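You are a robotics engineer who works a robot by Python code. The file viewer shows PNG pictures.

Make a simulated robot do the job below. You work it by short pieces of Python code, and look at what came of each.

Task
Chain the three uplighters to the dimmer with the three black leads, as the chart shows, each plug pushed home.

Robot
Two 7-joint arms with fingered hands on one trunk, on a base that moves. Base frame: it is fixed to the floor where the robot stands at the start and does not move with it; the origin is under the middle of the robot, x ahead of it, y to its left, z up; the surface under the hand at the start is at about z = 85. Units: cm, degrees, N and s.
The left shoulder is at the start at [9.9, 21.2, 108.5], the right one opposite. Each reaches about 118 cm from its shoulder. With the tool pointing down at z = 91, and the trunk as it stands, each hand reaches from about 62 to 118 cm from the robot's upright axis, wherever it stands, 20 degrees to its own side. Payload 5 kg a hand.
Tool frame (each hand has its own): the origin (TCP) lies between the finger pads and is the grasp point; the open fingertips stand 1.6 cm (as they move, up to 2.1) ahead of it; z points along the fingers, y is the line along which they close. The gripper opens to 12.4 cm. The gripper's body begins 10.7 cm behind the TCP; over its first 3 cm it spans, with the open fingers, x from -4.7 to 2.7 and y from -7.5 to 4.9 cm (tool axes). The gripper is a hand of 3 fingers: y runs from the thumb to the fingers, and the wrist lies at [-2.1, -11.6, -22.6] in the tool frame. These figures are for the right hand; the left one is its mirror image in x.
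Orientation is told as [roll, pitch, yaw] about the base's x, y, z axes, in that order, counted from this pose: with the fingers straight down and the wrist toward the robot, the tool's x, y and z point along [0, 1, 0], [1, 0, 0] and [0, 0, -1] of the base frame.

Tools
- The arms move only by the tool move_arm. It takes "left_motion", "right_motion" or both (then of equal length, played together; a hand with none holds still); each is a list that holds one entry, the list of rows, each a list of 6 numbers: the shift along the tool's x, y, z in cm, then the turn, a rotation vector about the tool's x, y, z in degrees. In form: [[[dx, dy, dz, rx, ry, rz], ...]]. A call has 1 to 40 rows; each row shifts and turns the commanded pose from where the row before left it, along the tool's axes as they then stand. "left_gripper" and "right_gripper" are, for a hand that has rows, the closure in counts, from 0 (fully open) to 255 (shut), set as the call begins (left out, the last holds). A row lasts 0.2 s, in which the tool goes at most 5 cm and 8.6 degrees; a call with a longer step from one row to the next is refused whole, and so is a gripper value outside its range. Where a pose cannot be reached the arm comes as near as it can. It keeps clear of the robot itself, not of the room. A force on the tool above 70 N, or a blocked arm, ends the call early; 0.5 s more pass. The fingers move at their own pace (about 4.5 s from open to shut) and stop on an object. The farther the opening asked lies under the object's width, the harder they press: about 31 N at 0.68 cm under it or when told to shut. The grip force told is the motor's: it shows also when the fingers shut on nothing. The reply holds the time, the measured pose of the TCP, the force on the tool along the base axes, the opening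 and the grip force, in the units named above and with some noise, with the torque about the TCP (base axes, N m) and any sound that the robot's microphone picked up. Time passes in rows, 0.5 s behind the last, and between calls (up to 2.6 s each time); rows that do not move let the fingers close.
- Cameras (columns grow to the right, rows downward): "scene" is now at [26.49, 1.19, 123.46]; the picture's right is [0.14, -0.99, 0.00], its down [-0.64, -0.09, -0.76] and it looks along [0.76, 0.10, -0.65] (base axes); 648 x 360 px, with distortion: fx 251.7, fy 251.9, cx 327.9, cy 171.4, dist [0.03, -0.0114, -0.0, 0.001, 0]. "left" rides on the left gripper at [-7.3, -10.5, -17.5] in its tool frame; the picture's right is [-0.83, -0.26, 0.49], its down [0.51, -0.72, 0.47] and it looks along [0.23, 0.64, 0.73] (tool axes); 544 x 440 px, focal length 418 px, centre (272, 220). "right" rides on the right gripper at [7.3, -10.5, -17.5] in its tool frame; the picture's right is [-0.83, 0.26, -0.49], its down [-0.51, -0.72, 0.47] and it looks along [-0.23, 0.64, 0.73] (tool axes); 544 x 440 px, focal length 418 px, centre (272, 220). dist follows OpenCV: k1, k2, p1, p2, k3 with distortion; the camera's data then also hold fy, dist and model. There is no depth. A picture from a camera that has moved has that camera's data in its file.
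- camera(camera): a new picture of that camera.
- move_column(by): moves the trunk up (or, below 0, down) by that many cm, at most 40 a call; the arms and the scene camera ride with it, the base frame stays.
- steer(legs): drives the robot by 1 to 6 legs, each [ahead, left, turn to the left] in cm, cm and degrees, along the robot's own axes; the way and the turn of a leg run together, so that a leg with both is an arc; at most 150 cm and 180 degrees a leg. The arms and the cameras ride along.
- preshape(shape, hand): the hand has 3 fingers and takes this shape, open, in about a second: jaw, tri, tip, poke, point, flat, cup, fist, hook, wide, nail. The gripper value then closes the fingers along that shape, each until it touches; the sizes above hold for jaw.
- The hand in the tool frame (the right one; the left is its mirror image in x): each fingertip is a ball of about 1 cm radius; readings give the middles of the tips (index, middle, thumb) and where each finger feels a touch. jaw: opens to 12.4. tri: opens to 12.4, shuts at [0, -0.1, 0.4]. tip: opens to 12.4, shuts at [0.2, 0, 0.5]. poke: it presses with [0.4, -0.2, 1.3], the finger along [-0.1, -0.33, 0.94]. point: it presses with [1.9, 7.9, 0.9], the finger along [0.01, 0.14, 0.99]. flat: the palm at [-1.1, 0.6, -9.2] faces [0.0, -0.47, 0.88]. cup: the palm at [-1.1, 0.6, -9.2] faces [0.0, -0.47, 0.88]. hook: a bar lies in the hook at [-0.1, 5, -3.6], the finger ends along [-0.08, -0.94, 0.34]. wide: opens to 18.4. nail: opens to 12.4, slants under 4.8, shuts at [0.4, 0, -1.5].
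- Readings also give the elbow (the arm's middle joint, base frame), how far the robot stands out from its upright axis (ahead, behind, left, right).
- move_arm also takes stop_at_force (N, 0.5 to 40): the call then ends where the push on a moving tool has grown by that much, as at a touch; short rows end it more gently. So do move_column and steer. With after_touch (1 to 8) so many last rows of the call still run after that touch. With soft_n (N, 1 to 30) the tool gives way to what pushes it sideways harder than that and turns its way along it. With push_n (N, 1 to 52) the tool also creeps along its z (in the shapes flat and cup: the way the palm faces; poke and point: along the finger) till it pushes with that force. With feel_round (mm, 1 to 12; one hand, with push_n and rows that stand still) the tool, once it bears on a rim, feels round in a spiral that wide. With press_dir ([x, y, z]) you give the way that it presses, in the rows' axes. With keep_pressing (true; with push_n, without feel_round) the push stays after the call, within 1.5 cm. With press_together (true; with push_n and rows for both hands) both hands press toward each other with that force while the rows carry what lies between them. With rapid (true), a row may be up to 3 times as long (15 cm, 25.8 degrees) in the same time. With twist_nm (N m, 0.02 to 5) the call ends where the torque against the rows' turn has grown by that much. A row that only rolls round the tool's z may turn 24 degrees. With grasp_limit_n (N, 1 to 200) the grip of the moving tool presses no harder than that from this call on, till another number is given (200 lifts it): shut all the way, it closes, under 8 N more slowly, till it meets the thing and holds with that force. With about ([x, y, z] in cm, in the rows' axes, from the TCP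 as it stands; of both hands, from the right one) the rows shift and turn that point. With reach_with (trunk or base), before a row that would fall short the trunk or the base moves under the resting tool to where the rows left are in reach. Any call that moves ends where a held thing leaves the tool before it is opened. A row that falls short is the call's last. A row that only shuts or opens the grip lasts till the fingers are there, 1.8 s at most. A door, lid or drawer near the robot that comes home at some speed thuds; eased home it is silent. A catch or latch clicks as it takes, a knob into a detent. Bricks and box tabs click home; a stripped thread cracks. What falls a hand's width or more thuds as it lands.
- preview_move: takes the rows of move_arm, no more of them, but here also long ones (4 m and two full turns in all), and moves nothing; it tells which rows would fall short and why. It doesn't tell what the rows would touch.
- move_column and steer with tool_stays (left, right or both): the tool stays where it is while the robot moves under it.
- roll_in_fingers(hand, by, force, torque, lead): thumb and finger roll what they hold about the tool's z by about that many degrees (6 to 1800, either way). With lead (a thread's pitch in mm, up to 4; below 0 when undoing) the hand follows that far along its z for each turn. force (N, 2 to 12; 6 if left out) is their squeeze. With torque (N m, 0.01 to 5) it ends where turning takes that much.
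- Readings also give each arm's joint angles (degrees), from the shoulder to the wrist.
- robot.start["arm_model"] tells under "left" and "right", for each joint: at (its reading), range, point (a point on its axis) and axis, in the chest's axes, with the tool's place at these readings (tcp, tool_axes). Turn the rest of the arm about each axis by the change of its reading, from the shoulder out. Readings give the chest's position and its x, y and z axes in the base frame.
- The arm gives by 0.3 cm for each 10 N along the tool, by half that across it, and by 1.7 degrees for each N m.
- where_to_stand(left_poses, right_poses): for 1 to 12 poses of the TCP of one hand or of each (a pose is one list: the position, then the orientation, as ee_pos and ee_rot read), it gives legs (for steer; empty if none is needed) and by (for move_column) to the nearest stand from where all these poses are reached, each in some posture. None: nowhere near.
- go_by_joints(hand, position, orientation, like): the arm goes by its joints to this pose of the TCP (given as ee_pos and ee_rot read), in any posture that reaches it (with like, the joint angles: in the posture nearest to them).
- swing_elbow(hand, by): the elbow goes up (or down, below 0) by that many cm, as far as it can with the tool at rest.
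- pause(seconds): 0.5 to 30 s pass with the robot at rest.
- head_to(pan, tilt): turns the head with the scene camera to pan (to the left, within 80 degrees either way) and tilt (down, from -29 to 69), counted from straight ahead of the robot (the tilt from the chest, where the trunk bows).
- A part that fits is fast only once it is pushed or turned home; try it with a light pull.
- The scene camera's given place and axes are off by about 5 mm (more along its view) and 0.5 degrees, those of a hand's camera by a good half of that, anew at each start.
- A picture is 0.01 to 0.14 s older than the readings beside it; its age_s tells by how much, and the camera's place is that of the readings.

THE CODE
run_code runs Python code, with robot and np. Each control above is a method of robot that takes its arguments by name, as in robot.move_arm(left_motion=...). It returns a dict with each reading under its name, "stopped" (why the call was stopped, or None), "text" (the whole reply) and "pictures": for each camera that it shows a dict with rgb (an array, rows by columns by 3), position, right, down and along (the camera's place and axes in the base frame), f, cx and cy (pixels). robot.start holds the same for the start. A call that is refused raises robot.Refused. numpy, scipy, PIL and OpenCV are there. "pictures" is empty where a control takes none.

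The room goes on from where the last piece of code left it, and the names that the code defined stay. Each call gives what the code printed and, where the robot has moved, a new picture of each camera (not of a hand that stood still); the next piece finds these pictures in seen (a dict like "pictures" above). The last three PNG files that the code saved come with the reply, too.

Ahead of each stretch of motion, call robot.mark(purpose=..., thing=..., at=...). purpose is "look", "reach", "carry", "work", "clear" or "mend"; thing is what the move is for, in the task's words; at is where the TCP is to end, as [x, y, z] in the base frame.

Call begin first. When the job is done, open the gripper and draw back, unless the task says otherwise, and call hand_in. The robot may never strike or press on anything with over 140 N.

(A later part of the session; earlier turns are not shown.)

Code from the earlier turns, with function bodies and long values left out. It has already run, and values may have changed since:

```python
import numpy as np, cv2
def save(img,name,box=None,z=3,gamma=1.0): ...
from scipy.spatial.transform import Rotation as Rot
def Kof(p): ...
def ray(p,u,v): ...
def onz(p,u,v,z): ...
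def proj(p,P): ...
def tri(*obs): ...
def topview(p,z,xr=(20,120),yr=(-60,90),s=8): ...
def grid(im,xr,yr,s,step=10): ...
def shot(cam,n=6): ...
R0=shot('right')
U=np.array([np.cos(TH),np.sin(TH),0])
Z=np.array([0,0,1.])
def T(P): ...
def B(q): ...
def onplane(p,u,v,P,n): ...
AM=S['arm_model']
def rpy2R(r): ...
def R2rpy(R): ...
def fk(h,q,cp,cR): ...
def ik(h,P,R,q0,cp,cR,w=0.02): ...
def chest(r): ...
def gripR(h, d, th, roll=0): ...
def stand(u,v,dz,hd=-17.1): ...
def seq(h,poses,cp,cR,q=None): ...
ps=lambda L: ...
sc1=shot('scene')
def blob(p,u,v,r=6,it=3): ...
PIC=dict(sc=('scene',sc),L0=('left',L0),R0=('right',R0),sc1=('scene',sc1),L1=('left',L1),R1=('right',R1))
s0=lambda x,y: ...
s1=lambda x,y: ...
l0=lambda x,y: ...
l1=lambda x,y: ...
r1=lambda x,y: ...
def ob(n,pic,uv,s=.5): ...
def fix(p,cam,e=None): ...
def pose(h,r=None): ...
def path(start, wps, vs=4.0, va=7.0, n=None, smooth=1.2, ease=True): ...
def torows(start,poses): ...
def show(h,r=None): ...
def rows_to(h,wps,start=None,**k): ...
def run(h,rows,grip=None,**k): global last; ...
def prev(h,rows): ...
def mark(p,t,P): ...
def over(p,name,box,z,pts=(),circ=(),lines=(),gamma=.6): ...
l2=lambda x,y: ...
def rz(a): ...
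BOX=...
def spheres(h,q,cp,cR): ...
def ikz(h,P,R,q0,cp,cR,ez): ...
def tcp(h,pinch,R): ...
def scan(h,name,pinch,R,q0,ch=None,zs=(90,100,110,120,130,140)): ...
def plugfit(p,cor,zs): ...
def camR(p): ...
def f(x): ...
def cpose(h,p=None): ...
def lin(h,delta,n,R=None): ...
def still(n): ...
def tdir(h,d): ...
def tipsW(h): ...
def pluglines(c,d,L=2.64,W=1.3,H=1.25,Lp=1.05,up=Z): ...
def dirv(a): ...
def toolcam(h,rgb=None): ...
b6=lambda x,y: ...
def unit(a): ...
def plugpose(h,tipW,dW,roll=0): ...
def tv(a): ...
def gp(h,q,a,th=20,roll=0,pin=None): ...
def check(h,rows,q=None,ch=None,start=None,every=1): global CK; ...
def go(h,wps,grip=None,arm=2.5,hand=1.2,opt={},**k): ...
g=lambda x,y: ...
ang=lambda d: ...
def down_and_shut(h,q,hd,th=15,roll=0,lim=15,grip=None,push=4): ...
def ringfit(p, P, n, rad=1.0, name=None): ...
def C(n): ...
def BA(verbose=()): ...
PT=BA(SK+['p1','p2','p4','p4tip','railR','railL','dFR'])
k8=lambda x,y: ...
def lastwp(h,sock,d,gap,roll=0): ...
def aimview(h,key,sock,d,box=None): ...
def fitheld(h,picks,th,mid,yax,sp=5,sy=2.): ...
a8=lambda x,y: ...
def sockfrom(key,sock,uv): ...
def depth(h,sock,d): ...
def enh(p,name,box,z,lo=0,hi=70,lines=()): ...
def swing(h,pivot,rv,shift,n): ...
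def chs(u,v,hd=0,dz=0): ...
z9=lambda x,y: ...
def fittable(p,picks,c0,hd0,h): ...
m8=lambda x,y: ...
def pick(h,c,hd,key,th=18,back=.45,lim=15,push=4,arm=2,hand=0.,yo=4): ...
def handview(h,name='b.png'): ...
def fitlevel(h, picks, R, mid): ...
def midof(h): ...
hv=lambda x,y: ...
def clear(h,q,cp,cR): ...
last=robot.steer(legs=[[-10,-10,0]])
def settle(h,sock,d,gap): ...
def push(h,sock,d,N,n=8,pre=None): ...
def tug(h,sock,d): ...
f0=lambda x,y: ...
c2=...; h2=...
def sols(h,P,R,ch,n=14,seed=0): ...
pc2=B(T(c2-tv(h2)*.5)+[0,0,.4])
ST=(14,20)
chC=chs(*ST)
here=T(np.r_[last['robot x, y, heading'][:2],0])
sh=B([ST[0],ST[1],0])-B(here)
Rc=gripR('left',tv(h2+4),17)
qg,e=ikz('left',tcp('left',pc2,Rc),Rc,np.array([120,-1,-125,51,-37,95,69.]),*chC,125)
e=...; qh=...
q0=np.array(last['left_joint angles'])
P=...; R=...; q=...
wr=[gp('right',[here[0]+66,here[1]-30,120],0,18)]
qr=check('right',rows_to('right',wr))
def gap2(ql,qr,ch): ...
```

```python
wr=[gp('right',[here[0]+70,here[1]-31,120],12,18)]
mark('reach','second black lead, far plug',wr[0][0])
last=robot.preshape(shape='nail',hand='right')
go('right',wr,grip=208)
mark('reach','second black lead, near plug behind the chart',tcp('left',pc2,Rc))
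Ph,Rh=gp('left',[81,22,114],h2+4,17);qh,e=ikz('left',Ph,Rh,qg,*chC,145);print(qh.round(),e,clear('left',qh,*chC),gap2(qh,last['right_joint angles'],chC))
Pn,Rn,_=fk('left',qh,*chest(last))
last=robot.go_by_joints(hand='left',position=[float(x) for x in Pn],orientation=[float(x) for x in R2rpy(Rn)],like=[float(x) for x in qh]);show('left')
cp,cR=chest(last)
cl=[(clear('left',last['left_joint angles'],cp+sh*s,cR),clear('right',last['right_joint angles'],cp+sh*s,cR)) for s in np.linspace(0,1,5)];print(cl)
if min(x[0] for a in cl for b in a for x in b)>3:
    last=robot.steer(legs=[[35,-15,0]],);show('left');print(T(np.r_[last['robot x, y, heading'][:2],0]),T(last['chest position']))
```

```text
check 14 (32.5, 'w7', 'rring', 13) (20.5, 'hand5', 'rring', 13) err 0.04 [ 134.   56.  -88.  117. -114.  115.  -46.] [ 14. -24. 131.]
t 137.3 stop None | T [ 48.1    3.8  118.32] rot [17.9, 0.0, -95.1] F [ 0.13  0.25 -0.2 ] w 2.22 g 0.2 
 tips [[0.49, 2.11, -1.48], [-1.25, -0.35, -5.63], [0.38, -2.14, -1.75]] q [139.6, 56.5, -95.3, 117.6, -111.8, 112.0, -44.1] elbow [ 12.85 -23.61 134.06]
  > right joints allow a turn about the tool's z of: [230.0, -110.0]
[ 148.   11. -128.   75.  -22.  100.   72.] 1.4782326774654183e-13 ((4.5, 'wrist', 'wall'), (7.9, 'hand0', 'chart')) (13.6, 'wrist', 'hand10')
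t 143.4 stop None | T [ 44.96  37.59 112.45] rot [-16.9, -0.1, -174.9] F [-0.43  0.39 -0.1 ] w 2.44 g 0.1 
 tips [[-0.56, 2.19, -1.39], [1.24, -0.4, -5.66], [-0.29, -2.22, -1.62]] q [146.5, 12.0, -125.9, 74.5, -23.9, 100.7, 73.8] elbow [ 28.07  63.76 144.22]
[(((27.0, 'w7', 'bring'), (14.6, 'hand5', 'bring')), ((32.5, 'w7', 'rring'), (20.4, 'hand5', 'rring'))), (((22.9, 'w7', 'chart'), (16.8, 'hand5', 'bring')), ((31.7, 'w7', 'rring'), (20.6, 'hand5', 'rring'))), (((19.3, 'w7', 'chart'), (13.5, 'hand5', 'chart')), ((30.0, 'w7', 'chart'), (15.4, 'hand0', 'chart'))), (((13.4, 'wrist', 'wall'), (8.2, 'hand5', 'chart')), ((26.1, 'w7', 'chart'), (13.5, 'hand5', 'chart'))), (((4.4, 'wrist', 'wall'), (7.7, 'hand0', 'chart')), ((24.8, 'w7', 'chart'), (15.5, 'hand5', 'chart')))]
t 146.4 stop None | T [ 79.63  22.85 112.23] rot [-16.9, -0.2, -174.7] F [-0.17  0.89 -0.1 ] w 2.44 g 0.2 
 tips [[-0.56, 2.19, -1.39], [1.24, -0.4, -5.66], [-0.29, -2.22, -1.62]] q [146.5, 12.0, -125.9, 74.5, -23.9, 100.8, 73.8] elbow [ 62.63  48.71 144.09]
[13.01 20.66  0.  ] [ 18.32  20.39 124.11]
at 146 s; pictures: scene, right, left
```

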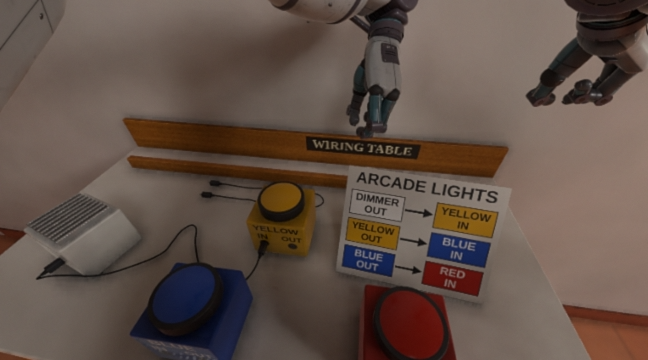

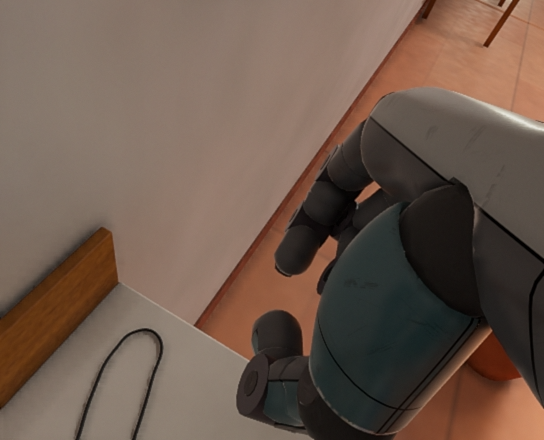

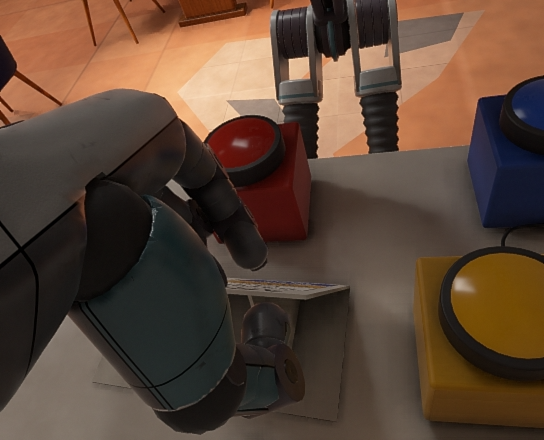

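```python
L20=shot('left',5);R20=shot('right',5);sc20=shot('scene');PIC['L20']=('left',L20);PIC['R20']=('right',R20);PIC['sc20']=('scene',sc20)
print('foot',[T(onz(C('L20'),*a,85.3)) for a in[(337,421),(93,382),(350,286)]])
print('behind',[T(onz(C('L20'),*a,0)).round() for a in[(215,24),(245,14),(137,44),(60,105),(540,0),(400,0)]])
print('wall',[T(onz(C('R20'),*a,0)) for a in[(203,328),(270,228),(420,12)]],'board',T(onz(C('R20'),120,281,85)),T(onz(C('R20'),102,227,97)),T(onz(C('R20'),111,233,97)))
print('loop',T(onz(C('R20'),150,330,85.2)))
save(L20['rgb'],'a.png',box=(80,240,380,440),z=4.5,gamma=.6)
P,R=cpose('right',R20);tr=P+np.array(last['right_fingertips'])@R.T
over(C('R20'),'b.png',(210,210,350,400),6,circ=[(t,1) for t in tr])
over(C('sc20'),'c.png',(510,50,620,120),12,circ=[(t,1) for t in tr])
```

```text
foot [array([79.59, 23.62, 85.3 ]), array([77.07, -5.94, 85.3 ]), array([64.4, 24.9, 85.3])]
behind [array([-187.,  -75.,    0.]), array([-194.,  -54.,    0.]), array([-179., -133.,    0.]), array([-116., -168.,    0.]), array([-149.,  116.,    0.]), array([-175.,   47.,    0.])]
wall [array([104.24, -56.6 ,   0.  ]), array([ 105.14, -109.02,    0.  ]), array([ 106.19, -391.8 ,    0.  ])] board [103.5  -21.54  85.  ] [104.56 -20.95  97.  ] [103.27 -20.89  97.  ]
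loop [ 95.97 -18.08  85.2 ]
at 146 s; pictures: a.png, b.png, c.png
```

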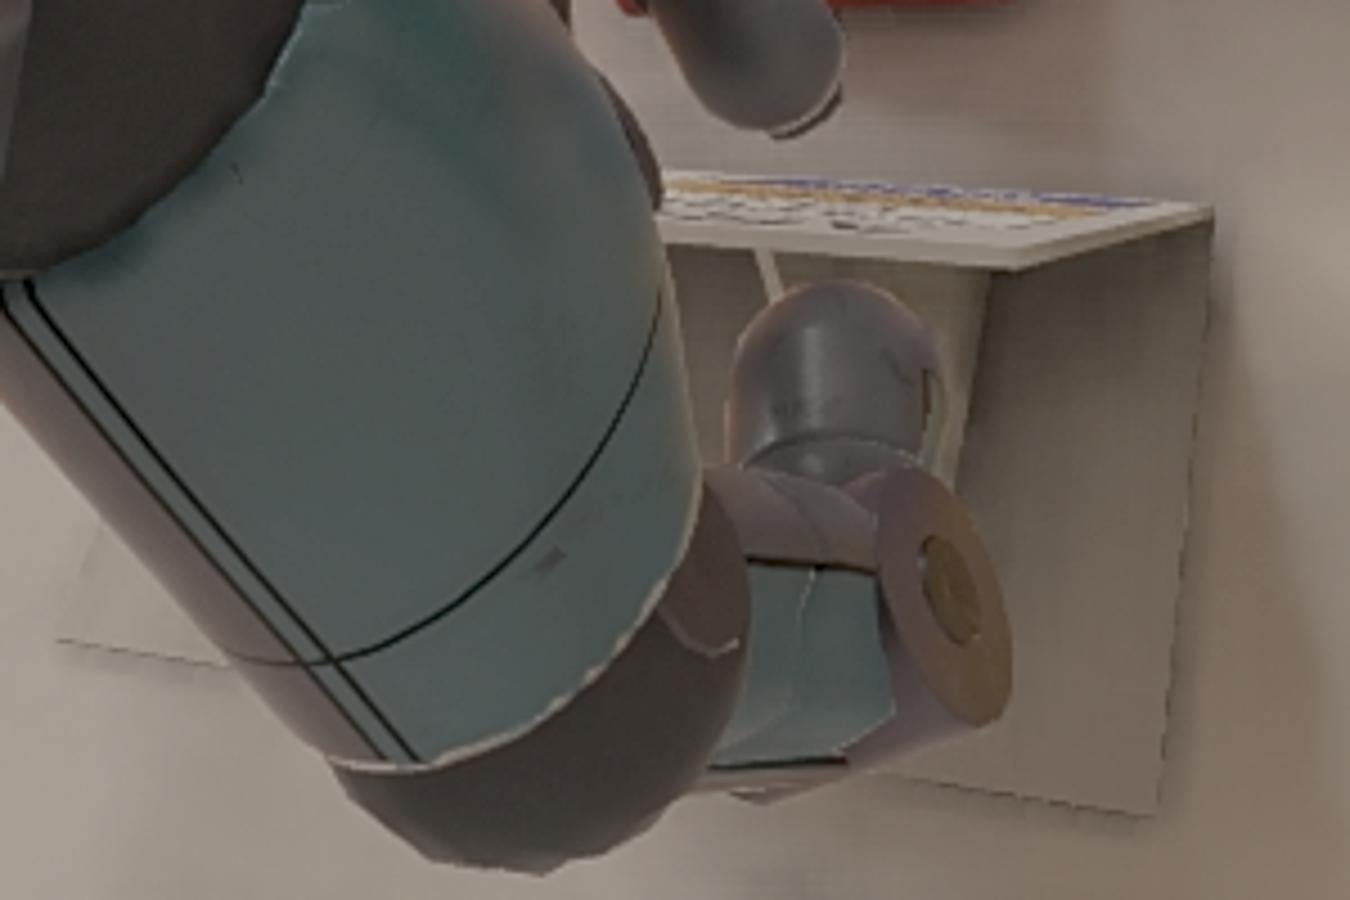

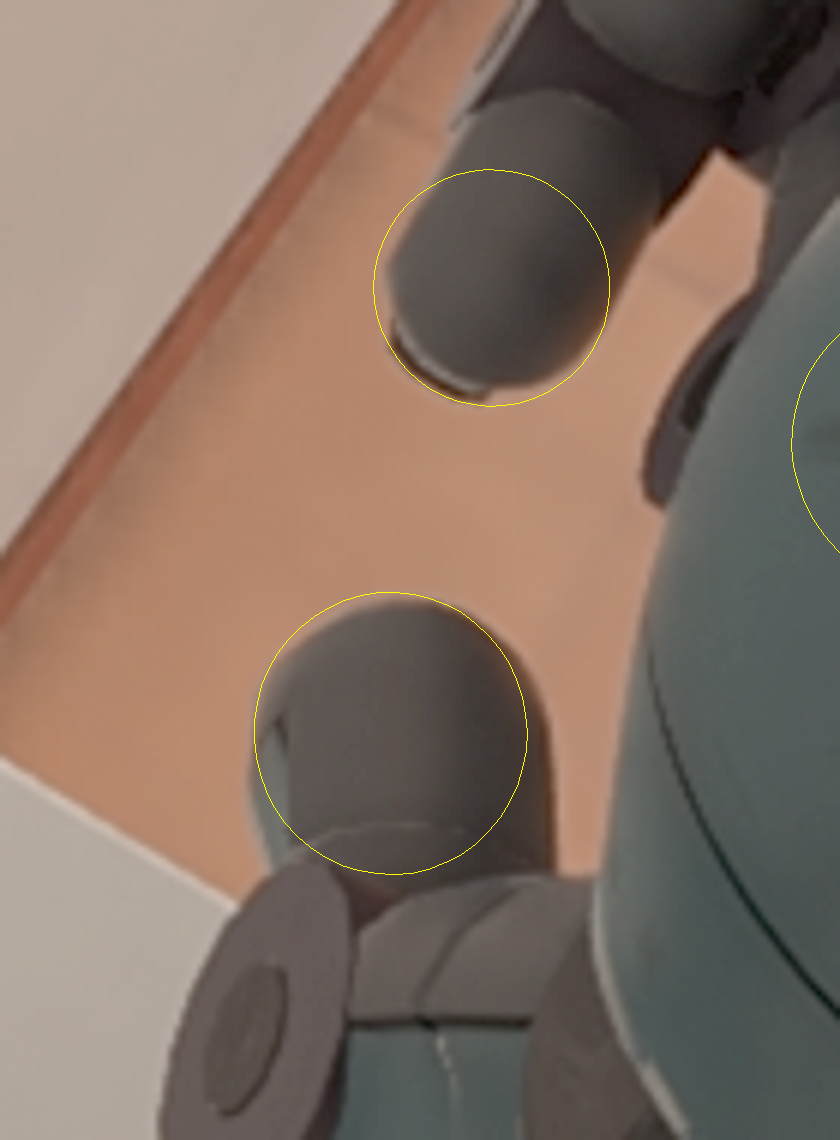

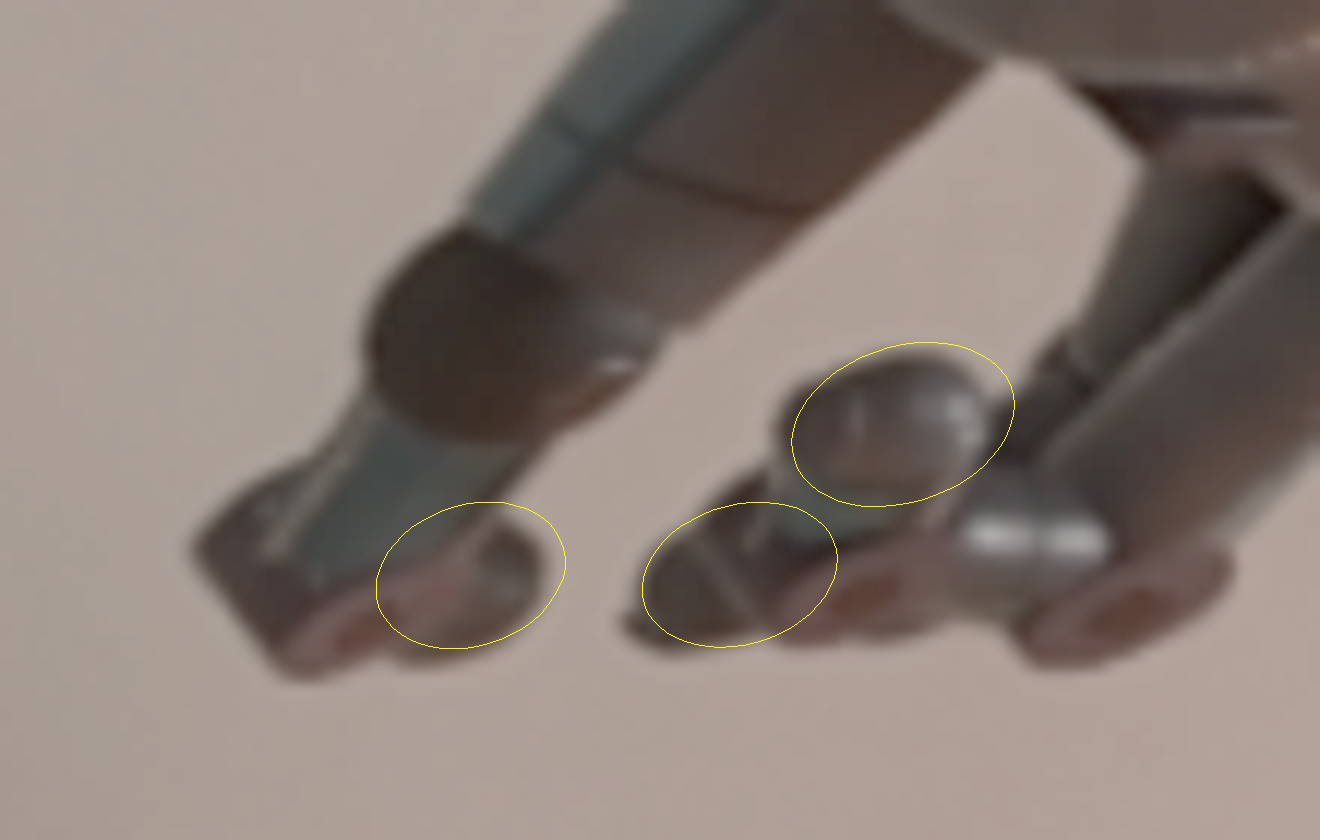

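```python
BOX['strut']=([72,9.5,90],[6.3,.3,5],rz(-5));BOX['foot']=([70.8,9.5,85.15],[7.6,15,.15],rz(-5))
q=T(pc2)
wps=[gp('left',[84,18,111],h2+4,17),gp('left',[84,15.5,100],h2+4,17),gp('left',[q[0],q[1],88.8],h2+4,17)+(2.2,)]
go('left',wps,vs=3,arm=1.2,opt=dict())
print(clear('left',last['left_joint angles'],*chest(last)))
L21=shot('left',5);PIC['L21']=('left',L21);tips=tipsW('left');print(T(tips))
over(C('L21'),'b.png',(210,230,350,370),8,circ=[(t,1) for t in tips],lines=pluglines(c2,tv(h2)),gamma=.5)
```

```text
check 14 (1.5, 'wrist', 'wall', 5) (1.6, 'hand4', 'strut', 12) err 0.01 [ 125.   -2. -130.   55.  -30.   92.   67.] [ 68.  37. 127.]
t 149.6 stop None | T [83.38 13.95 87.22] rot [-17.2, 0.2, -175.7] F [-0.08  0.6  -0.1 ] w 2.44 g 0.0 
 tips [[-0.56, 2.19, -1.39], [1.24, -0.4, -5.66], [-0.29, -2.22, -1.62]] q [120.7, 0.8, -119.7, 55.4, -40.0, 95.6, 72.3] elbow [ 67.88  39.49 123.67]
  > left joints allow a turn about the tool's z of: [260.0, -90.0]
((1.9, 'wrist', 'wall'), (1.5, 'hand1', 'strut'))
[[81.32 13.28 88.88]
 [84.82 11.46 92.43]
 [85.54 14.59 89.01]]
at 150 s; pictures: scene, left, b.png
```

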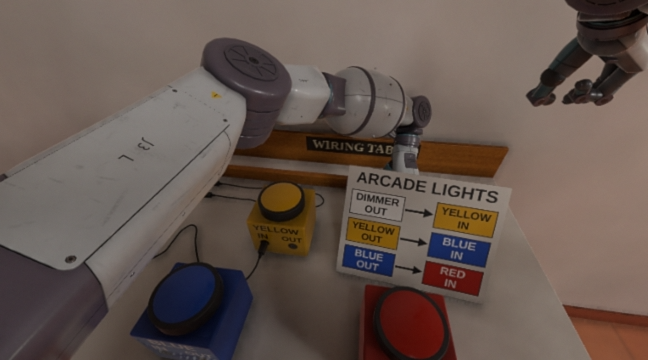

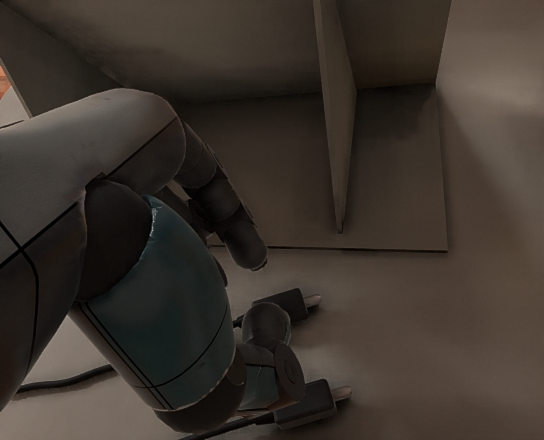

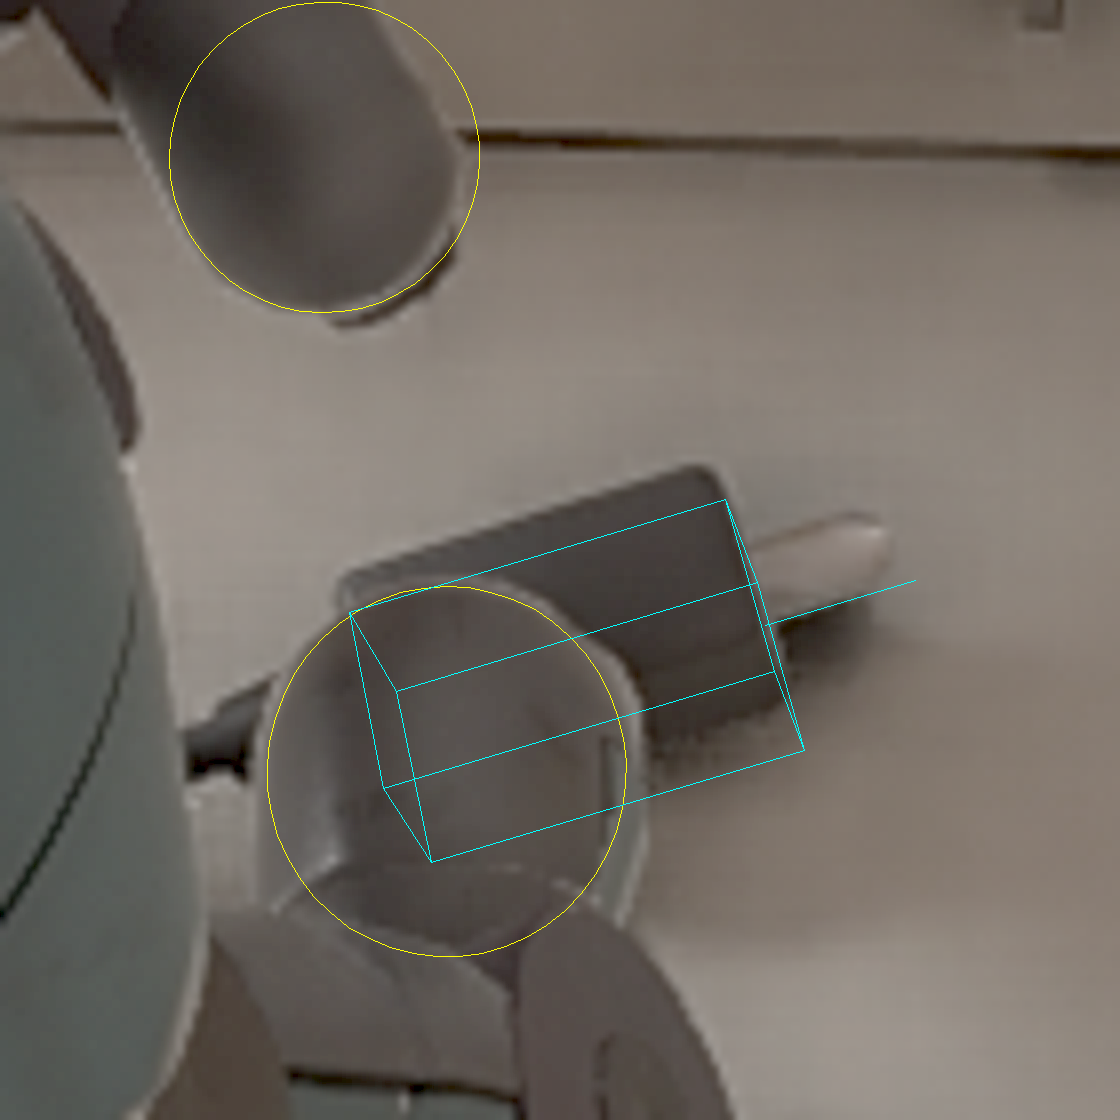

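```python
print('strut',T(onz(C('L21'),341,233,85.3)))
BOX['strut']=([72,18.2,90],[6.3,.3,5],rz(-5))
c2,h2=fittable(C('L21'),{(1,1,1):m8(713,455),(-1,1,1):m8(332,576),(1,-1,-1):m8(790,700),'tip':m8(895,540)},c2,107,'left')
pick('left',c2,h2,'L21',th=19,back=.5,lim=22,arm=1.2)
```

```text
strut [78.05 17.55 85.3 ]
plug [83.16 14.3  85.64] 107.4 [ 0.3  0.4  0.  -0.1  0.2 -0.  -0.5 -0.2]
check 4 (2.0, 'wrist', 'wall', 0) (1.2, 'hand6', 'rail', 3) err 0.0 [ 119.   -1. -121.   53.  -41.   96.   72.] [ 68.  38. 122.]
t 150.8 stop None | T [83.27 13.77 85.08] rot [-19.1, 0.7, -175.8] F [-0.41 -0.02 11.4 ] w 2.4 g 0.1 
 tips [[-0.56, 2.19, -1.39], [1.24, -0.4, -5.66], [-0.33, -2.21, -1.75]] q [118.9, -0.9, -120.7, 53.0, -41.1, 96.1, 72.5] elbow [ 67.87  38.04 121.91]
  > left_touch: [-, -, [0.22, -4.39, -1.31]]
  > left joints allow a turn about the tool's z of: [260.0, -90.0]
t 151.5 stop None | T [83.24 13.95 85.21] rot [-19.1, 0.6, -175.8] F [-0.01  0.73  5.6 ] w 2.4 g 0.0 
 tips [[-0.56, 2.19, -1.39], [1.24, -0.4, -5.66], [-0.34, -2.35, -1.62]] q [119.0, -0.7, -120.6, 53.3, -41.0, 96.1, 72.7] elbow [ 67.9   38.12 122.3 ]
  > left_mean force: [-0.61, 1.18, 7.86]
  > left_touch: [-, -, [0.32, -4.4, -1.21]]
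  > right_mean force: [0.2, -0.04, -0.04]
  > left joints allow a turn about the tool's z of: [260.0, -90.0]
[[81.19 13.25 86.73]
 [84.71 11.3  90.2 ]
 [85.52 14.64 86.91]]
along -0.3943038381524128
at 152 s; pictures: scene, left, b.png
```

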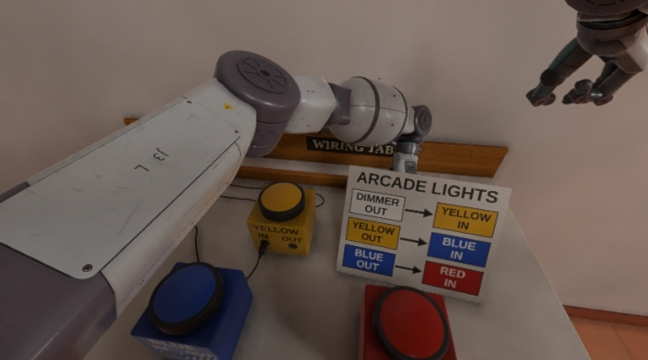

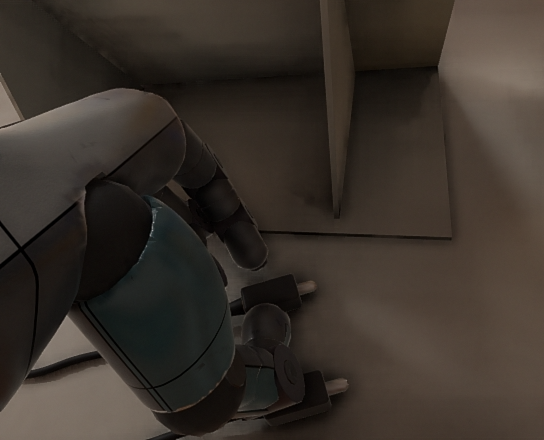

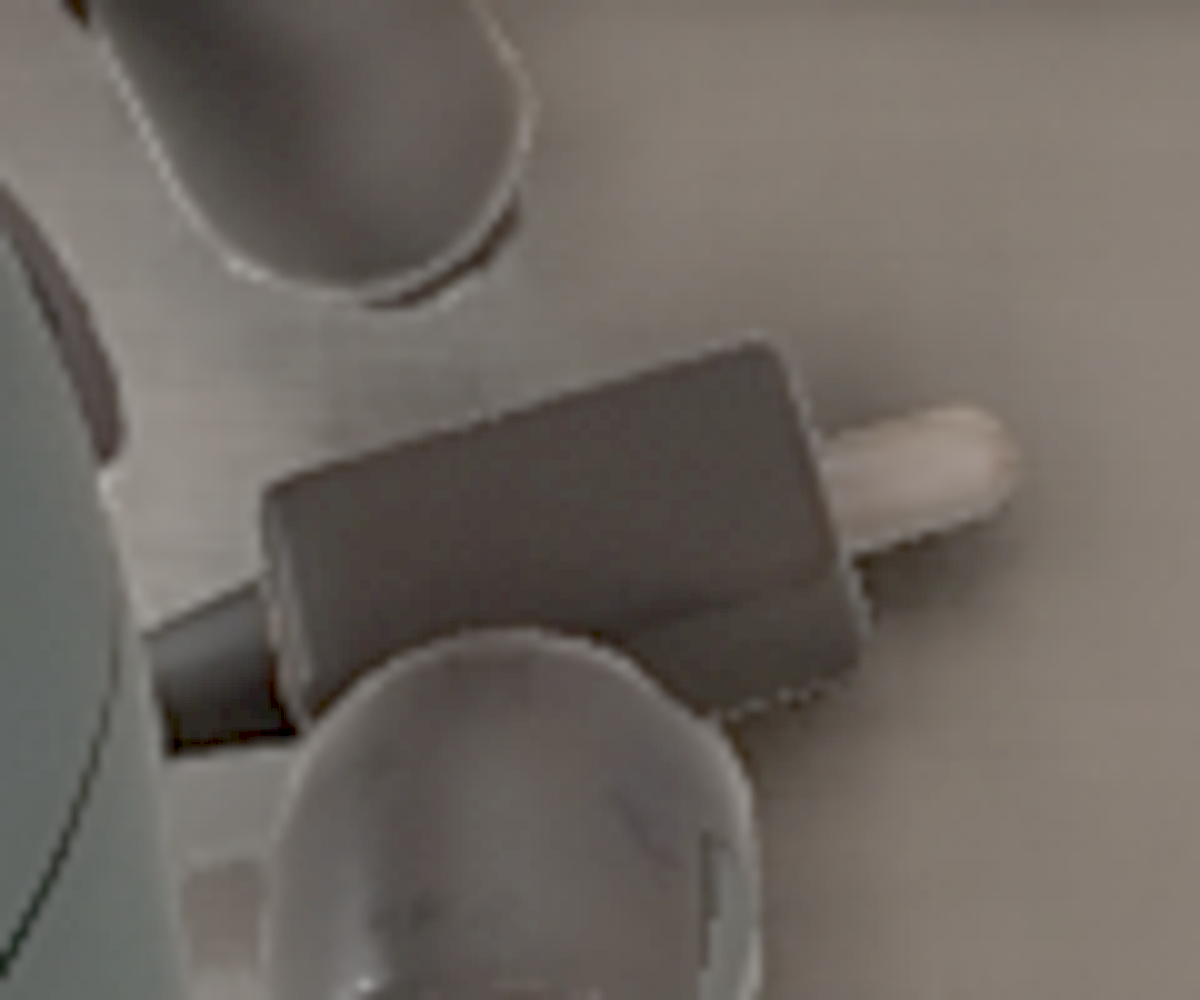

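```python
print('strut edge',[T(onplane(C('L21'),*a,B([78.05,17.55,85]),tv(85))) for a in[(332,130),(320,0)]])
BOX['strut']=([72.5,18.0,90],[4,.3,5.5],rz(-5)@Rot.from_euler('y',-12,degrees=True).as_matrix())
wps=[gp('left',[83.1,16,87.6],109,19),gp('left',[83.5,19.5,87.6],104,19),gp('left',[83.7,22.3,87.0],100,19)]
mark('mend','second black lead, near plug',wps[-1][0])
check('left',rows_to('left',wps,vs=1.5,smooth=.6))
```

```text
strut edge [array([75.94, 17.73, 91.56]), array([74.16, 17.89, 97.38])]
check 7 (2.1, 'wrist', 'wall', 0) (1.6, 'hand0', 'strut', 3) err 0.0 [ 122.    6. -123.   62.  -47.   98.   62.] [ 68.  44. 124.]
at 152 s; pictures: none, as the robot has not moved
```

```python
run('left',lin('left',Z*.2,1)+still(3),grip=255,grasp_limit_n=6)
if .4<last['left_gripper_width']<1.3:
    go('left',wps,vs=1.5,smooth=.6,arm=1.2,hand=1)
    run('left',still(3),grip=210)
L22=shot('left',5);PIC['L22']=('left',L22);tips=tipsW('left');print(T(tips))
over(C('L22'),'b.png',(210,230,350,370),8,circ=[(t,1) for t in tips],gamma=.5)
```

```text
t 152.8 stop None | T [83.17 13.88 85.45] rot [-19.3, 0.1, -176.1] F [-0.34 -0.94  1.9 ] w 0.76 g 5.2 
 tips [[-0.61, 1.16, -1.43], [1.24, -0.4, -5.66], [-0.25, -1.71, -1.6]] q [118.9, -0.9, -120.6, 52.7, -40.9, 96.8, 72.1] elbow [ 67.9   37.9  122.36]
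  > left_mean force: [0.06, -0.26, 2.84]
  > left_touch: [[-0.08, 0.41, -0.71], -, [-0.04, -0.95, -1.0]]
  > right_mean force: [0.09, -0.26, -0.15]
  > left joints allow a turn about the tool's z of: [260.0, -90.0]
check 7 (2.0, 'wrist', 'wall', 0) (1.6, 'hand0', 'strut', 3) err 0.0 [ 122.    6. -123.   62.  -47.   98.   62.] [ 68.  44. 124.]
t 154.7 stop None | T [83.39 22.29 85.4 ] rot [-18.6, -0.1, 172.9] F [-0.19 -1.42  2.7 ] w 0.68 g 5.6 
 tips [[-0.61, 1.16, -1.43], [1.24, -0.36, -6.5], [-0.31, -1.69, -1.69]] q [121.2, 6.2, -122.0, 61.8, -47.2, 98.2, 62.5] elbow [ 68.13  43.81 124.1 ]
  > left_touch: [[-0.09, 0.45, -0.67], -, [0.02, -1.05, -0.89]]
  > left joints allow a turn about the tool's z of: [250.0, -100.0]
t 156.2 stop None | T [83.42 22.34 85.19] rot [-18.7, -0.2, 173.0] F [ 0.25 -0.13 -0.3 ] w 2.22 g 0.0 
 tips [[-0.48, 2.11, -1.37], [1.24, -0.47, -5.65], [-0.29, -2.18, -1.72]] q [121.1, 6.2, -122.0, 61.7, -47.2, 98.2, 62.5] elbow [ 67.93  43.77 124.23]
  > left_mean force: [0.02, -0.67, 1.03]
  > right_mean force: [0.19, 0.0, 0.13]
  > left joints allow a turn about the tool's z of: [250.0, -100.0]
[[81.33 22.08 86.64]
 [84.4  19.57 90.14]
 [85.6  22.54 86.9 ]]
at 156 s; pictures: scene, left, b.png
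```

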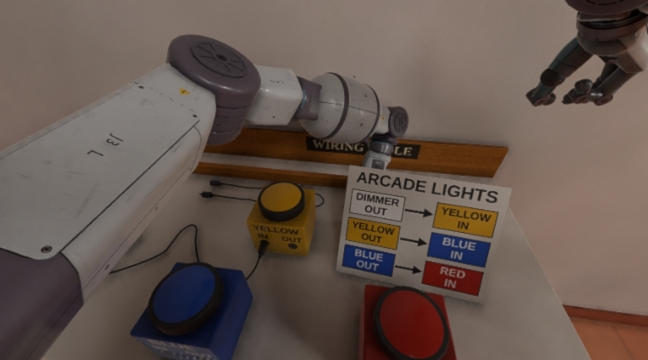

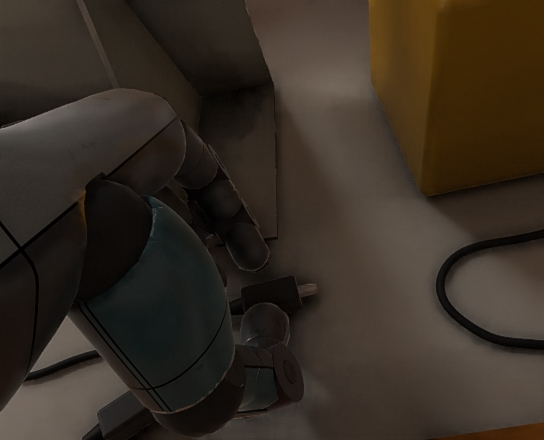

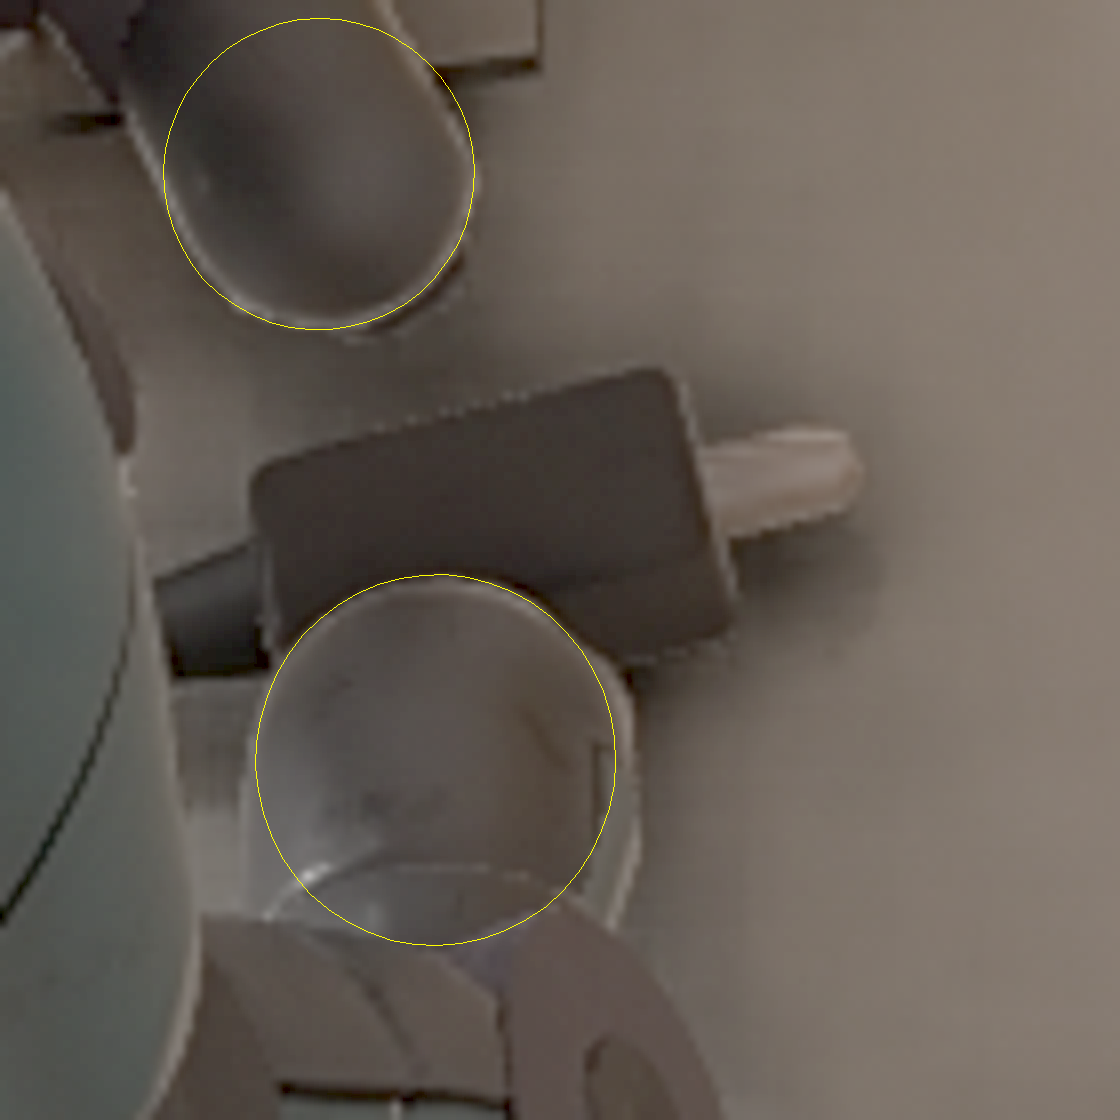

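```python
c2,h2=fittable(C('L22'),{(1,1,1):m8(674,357),(-1,1,1):m8(243,472),(1,-1,-1):m8(742,628),'tip':m8(867,468)},B([83.4,22.8,85.6]),96,'left')
a,b=onz(C('L22'),96,411,86.26),onz(C('L22'),130,391,86.26);tipc1=a+unit(b-a)*3.7+U*.6;print(T(a),T(b),T(tipc1))
P,R=cpose('left',L22);kn=P+R@np.array([.3,-4.4,-1.25]);print('knuckle',T(kn))
if T(kn)[1]-T(tipc1)[1]>.6: pick('left',c2,h2,'L22',th=19,back=.45,lim=22,arm=1.2)
```

```text
plug [83.7  22.81 85.64] 93.6 [-0.1  0.8  0.6 -0.4  0.2  0.6 -0.7 -0.9]
[87.9  14.58 86.26] [87.28 16.09 86.26] [87.09 18.01 86.26]
knuckle [87.86 22.53 86.27]
check 1 (2.7, 'wrist', 'wall', 0) (1.1, 'hand6', 'rail', 0) err 0.0 [ 121.    6. -122.   61.  -48.   99.   61.] [ 68.  43. 124.]
t 156.8 stop None | T [83.64 22.34 84.79] rot [-19.1, -0.1, 170.4] F [ 0.14 -0.79  1.  ] w 2.22 g 0.1 
 tips [[-0.48, 2.11, -1.37], [1.24, -0.47, -5.65], [-0.29, -2.18, -1.72]] q [120.8, 5.4, -122.4, 61.1, -48.4, 99.1, 60.5] elbow [ 68.25  42.91 123.75]
  > left joints allow a turn about the tool's z of: [250.0, -100.0]
t 157.7 stop None | T [83.69 22.4  84.47] rot [-19.2, 0.0, 170.4] F [0.16 0.15 1.6 ] w 2.24 g 0.1 
 tips [[-0.48, 2.11, -1.37], [1.24, -0.47, -5.65], [-0.29, -2.18, -1.72]] q [120.6, 5.3, -122.5, 60.9, -48.5, 99.0, 60.5] elbow [ 68.12  43.23 123.61]
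  > left_mean force: [0.11, -0.31, 0.26]
  > left_touch: [[0.08, 1.4, -0.58], -, [0.42, -1.46, -0.61]]
  > right_mean force: [0.13, -0.2, -0.12]
  > left joints allow a turn about the tool's z of: [250.0, -100.0]
[[81.7  22.28 85.98]
 [84.67 19.62 89.45]
 [86.   22.55 86.24]]
along -0.400056443937171
t 160.2 stop None | T [83.71 22.23 84.48] rot [-19.1, 0.0, 170.4] F [ 0.62 -0.33  4.7 ] w 0.81 g 21.7 
 tips [[-0.67, 1.17, -1.48], [1.17, -0.27, -7.16], [-0.26, -1.72, -1.72]] q [120.5, 5.2, -122.4, 60.8, -48.6, 98.9, 60.5] elbow [ 67.75  43.01 123.5 ]
  > left_mean force: [0.39, -0.52, 4.59]
  > left_touch: [[-0.36, 0.53, -1.04], -, [-0.25, -0.9, -1.18]]
  > right_mean force: [-0.16, 0.0, 0.05]
  > left joints allow a turn about the tool's z of: [240.0, -100.0]
[[82.42 22.49 86.12]
 [84.33 19.12 90.88]
 [85.34 22.41 86.21]]
at 160 s; pictures: scene, left, b.png
```

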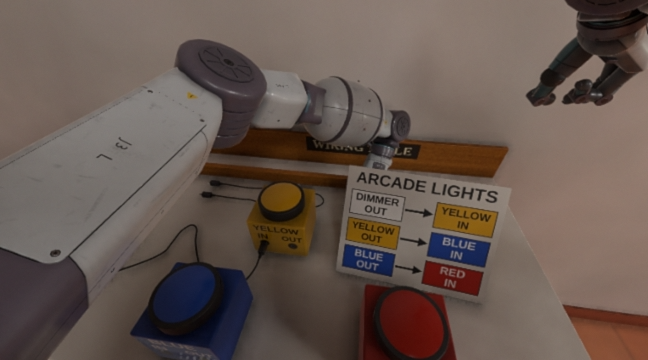

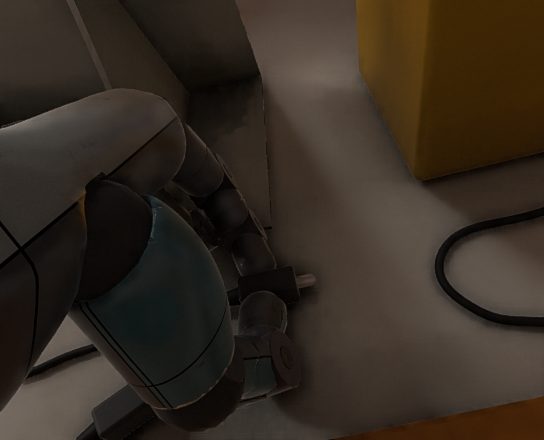

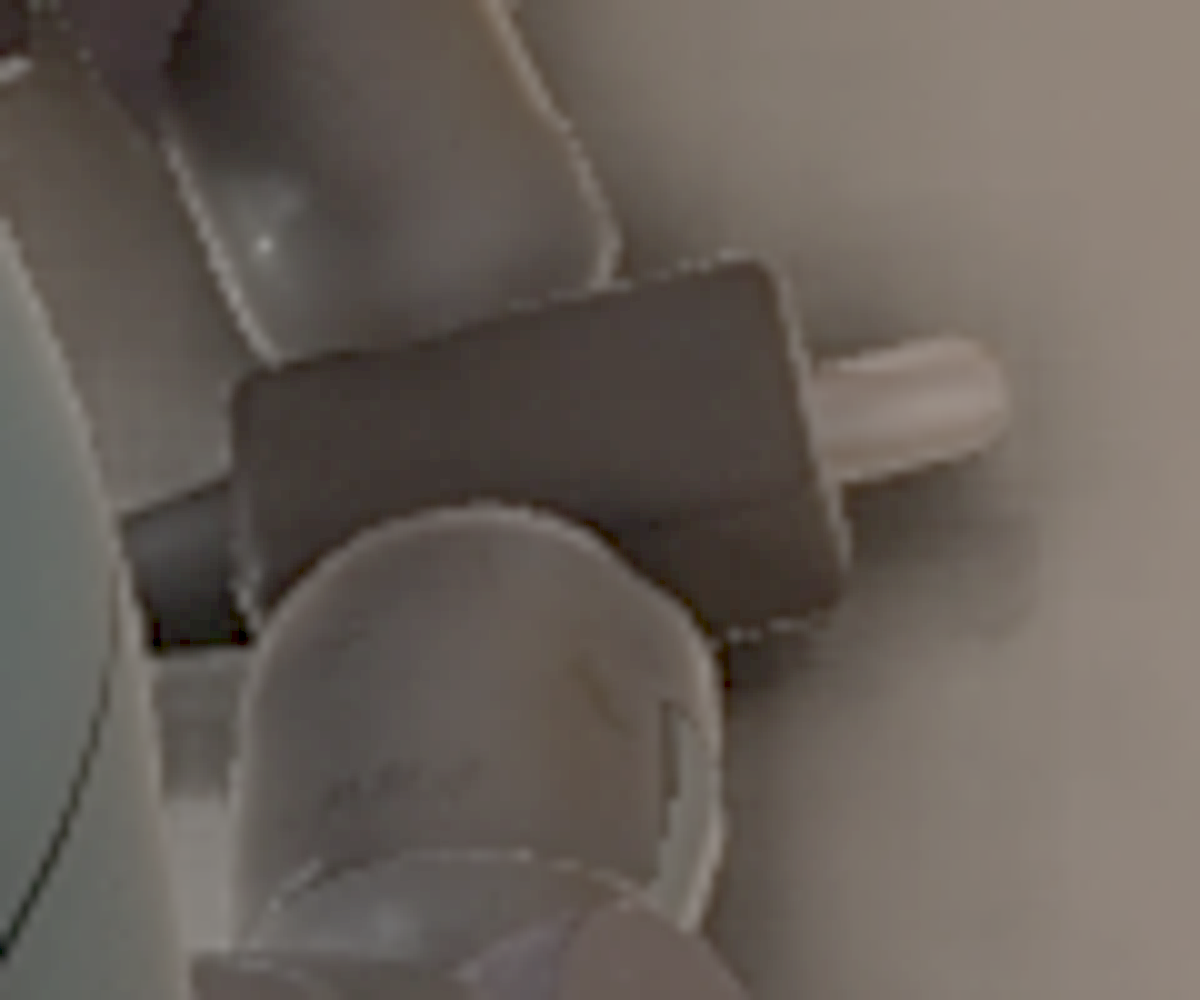

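```python
fitlevel('left',{(1,1,1):hv(772,250),(-1,1,1):hv(226,378),(1,-1,-1):hv(853,608),'tip':hv(1014,388)},pose('left')[1],midof('left'))
P,R=pose('left')
wl=[(P+Z*3,R,.9),gp('left',[85,23.5,98],95,20)+(2.5,),gp('left',[85.5,25,113],90,28),gp('left',[86,26,135],55,55),gp('left',[85,27,155],20,80),gp('left',[83,28,172],0,92)]
rows=rows_to('left',wl,vs=3.2,va=6,smooth=1.0);print(len(rows))
q=np.array(last['left_joint angles']);
for i,(p_,R_) in enumerate(path(pose('left'),wl,vs=3.2,va=6,smooth=1.0)):
    q,e=ik('left',p_,R_,q,*chest(last))
    if i%3==0: print(i,T(p_).round(),q.round(),round(e,2),clear('left',q,*chest(last)),gap2(q,last['right_joint angles'],chest(last)))
prev('left',rows);
```

```text
centre-mid [ 0.45 -0.   -0.35] ang [-3.52 -8.06] d [-0.94 -0.14  0.32] tip [-2.95 -0.62 -0.38] z 85.79855507895688 [ 0.2  0.7 -0.3 -0.2  0.4 -0.3 -0.2 -0.2 -0.  -0.6]
34
0 [84. 22. 85.] [ 121.    5. -122.   61.  -48.   99.   61.] 0.0 ((2.6, 'wrist', 'wall'), (1.1, 'hand6', 'rail')) (21.9, 'wrist', 'hand5')
3 [84. 22. 87.] [ 123.    6. -122.   62.  -48.  100.   61.] 0.0 ((2.5, 'wrist', 'wall'), (1.8, 'hand5', 'rail')) (20.6, 'wrist', 'hand5')
6 [85. 23. 94.] [ 127.    7. -121.   64.  -47.  105.   61.] 0.0 ((1.9, 'wrist', 'wall'), (3.6, 'hand2', 'chart')) (18.9, 'wrist', 'hand5')
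9 [ 85.  24. 102.] [ 133.    7. -120.   64.  -45.  112.   61.] 0.0 ((1.7, 'wrist', 'wall'), (2.7, 'hand1', 'chart')) (16.7, 'wrist', 'hand10')
12 [ 85.  25. 112.] [ 145.    0. -134.   63.  -36.  115.   51.] 0.05 ((2.5, 'wrist', 'wall'), (7.1, 'hand10', 'wall')) (11.0, 'wrist', 'hand10')
15 [ 86.  26. 121.] [ 158.   -9. -147.   66.  -37.  115.   36.] 0.22 ((6.7, 'wrist', 'wall'), (9.1, 'hand10', 'wall')) (3.7, 'wrist', 'hand10')
18 [ 86.  27. 130.] [ 167.  -12. -147.   72.  -50.  115.   26.] 0.35 ((12.1, 'wrist', 'wall'), (12.5, 'hand10', 'wall')) (-1.0, 'wrist', 'hand10')
21 [ 86.  27. 139.] [ 170.   -6. -138.   78.  -70.  115.   23.] 2.53 ((17.1, 'wrist', 'wall'), (14.2, 'hand5', 'wall')) (1.0, 'wrist', 'wrist')
24 [ 86.  27. 147.] [ 170.    5. -124.   88.  -96.  115.   19.] 5.1 ((23.4, 'wrist', 'wall'), (14.2, 'hand5', 'wall')) (4.2, 'wrist', 'wrist')
27 [ 86.  28. 156.] [ 170.   16. -112.   96. -118.  115.    7.] 4.19 ((28.7, 'w7', 'wall'), (16.9, 'hand5', 'wall')) (12.0, 'wrist', 'wrist')
30 [ 85.  28. 165.] [ 170.   21. -102.   97. -130.  115.   -4.] 0.96 ((33.1, 'w7', 'wall'), (20.7, 'hand5', 'wall')) (19.4, 'wrist', 'wrist')
33 [ 85.  28. 172.] [ 170.   23.  -96.   96. -136.  111.  -10.] 0.0 ((35.1, 'w7', 'wall'), (22.4, 'hand5', 'wall')) (24.5, 'wrist', 'wrist')
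34 rows: left hand would fall short: row 21, 22, 23, 24, 25, 26, 27, 28, 29, 30, 31, 32, 33, 34 (row 21: joint 1, 3, 6 at its end (1 is at the shoulder); short by 2.5 cm and 5.0 degrees; another posture of the arm reaches the last pose; with reach_with the robot looks for a place from which the rows are in reach)
left fingertips at the last pose, as now bent (base frame): [[87.9, 4.0, 172.0], [82.1, 4.2, 169.9], [86.8, 1.3, 171.6]]
at 160 s; pictures: scene
```

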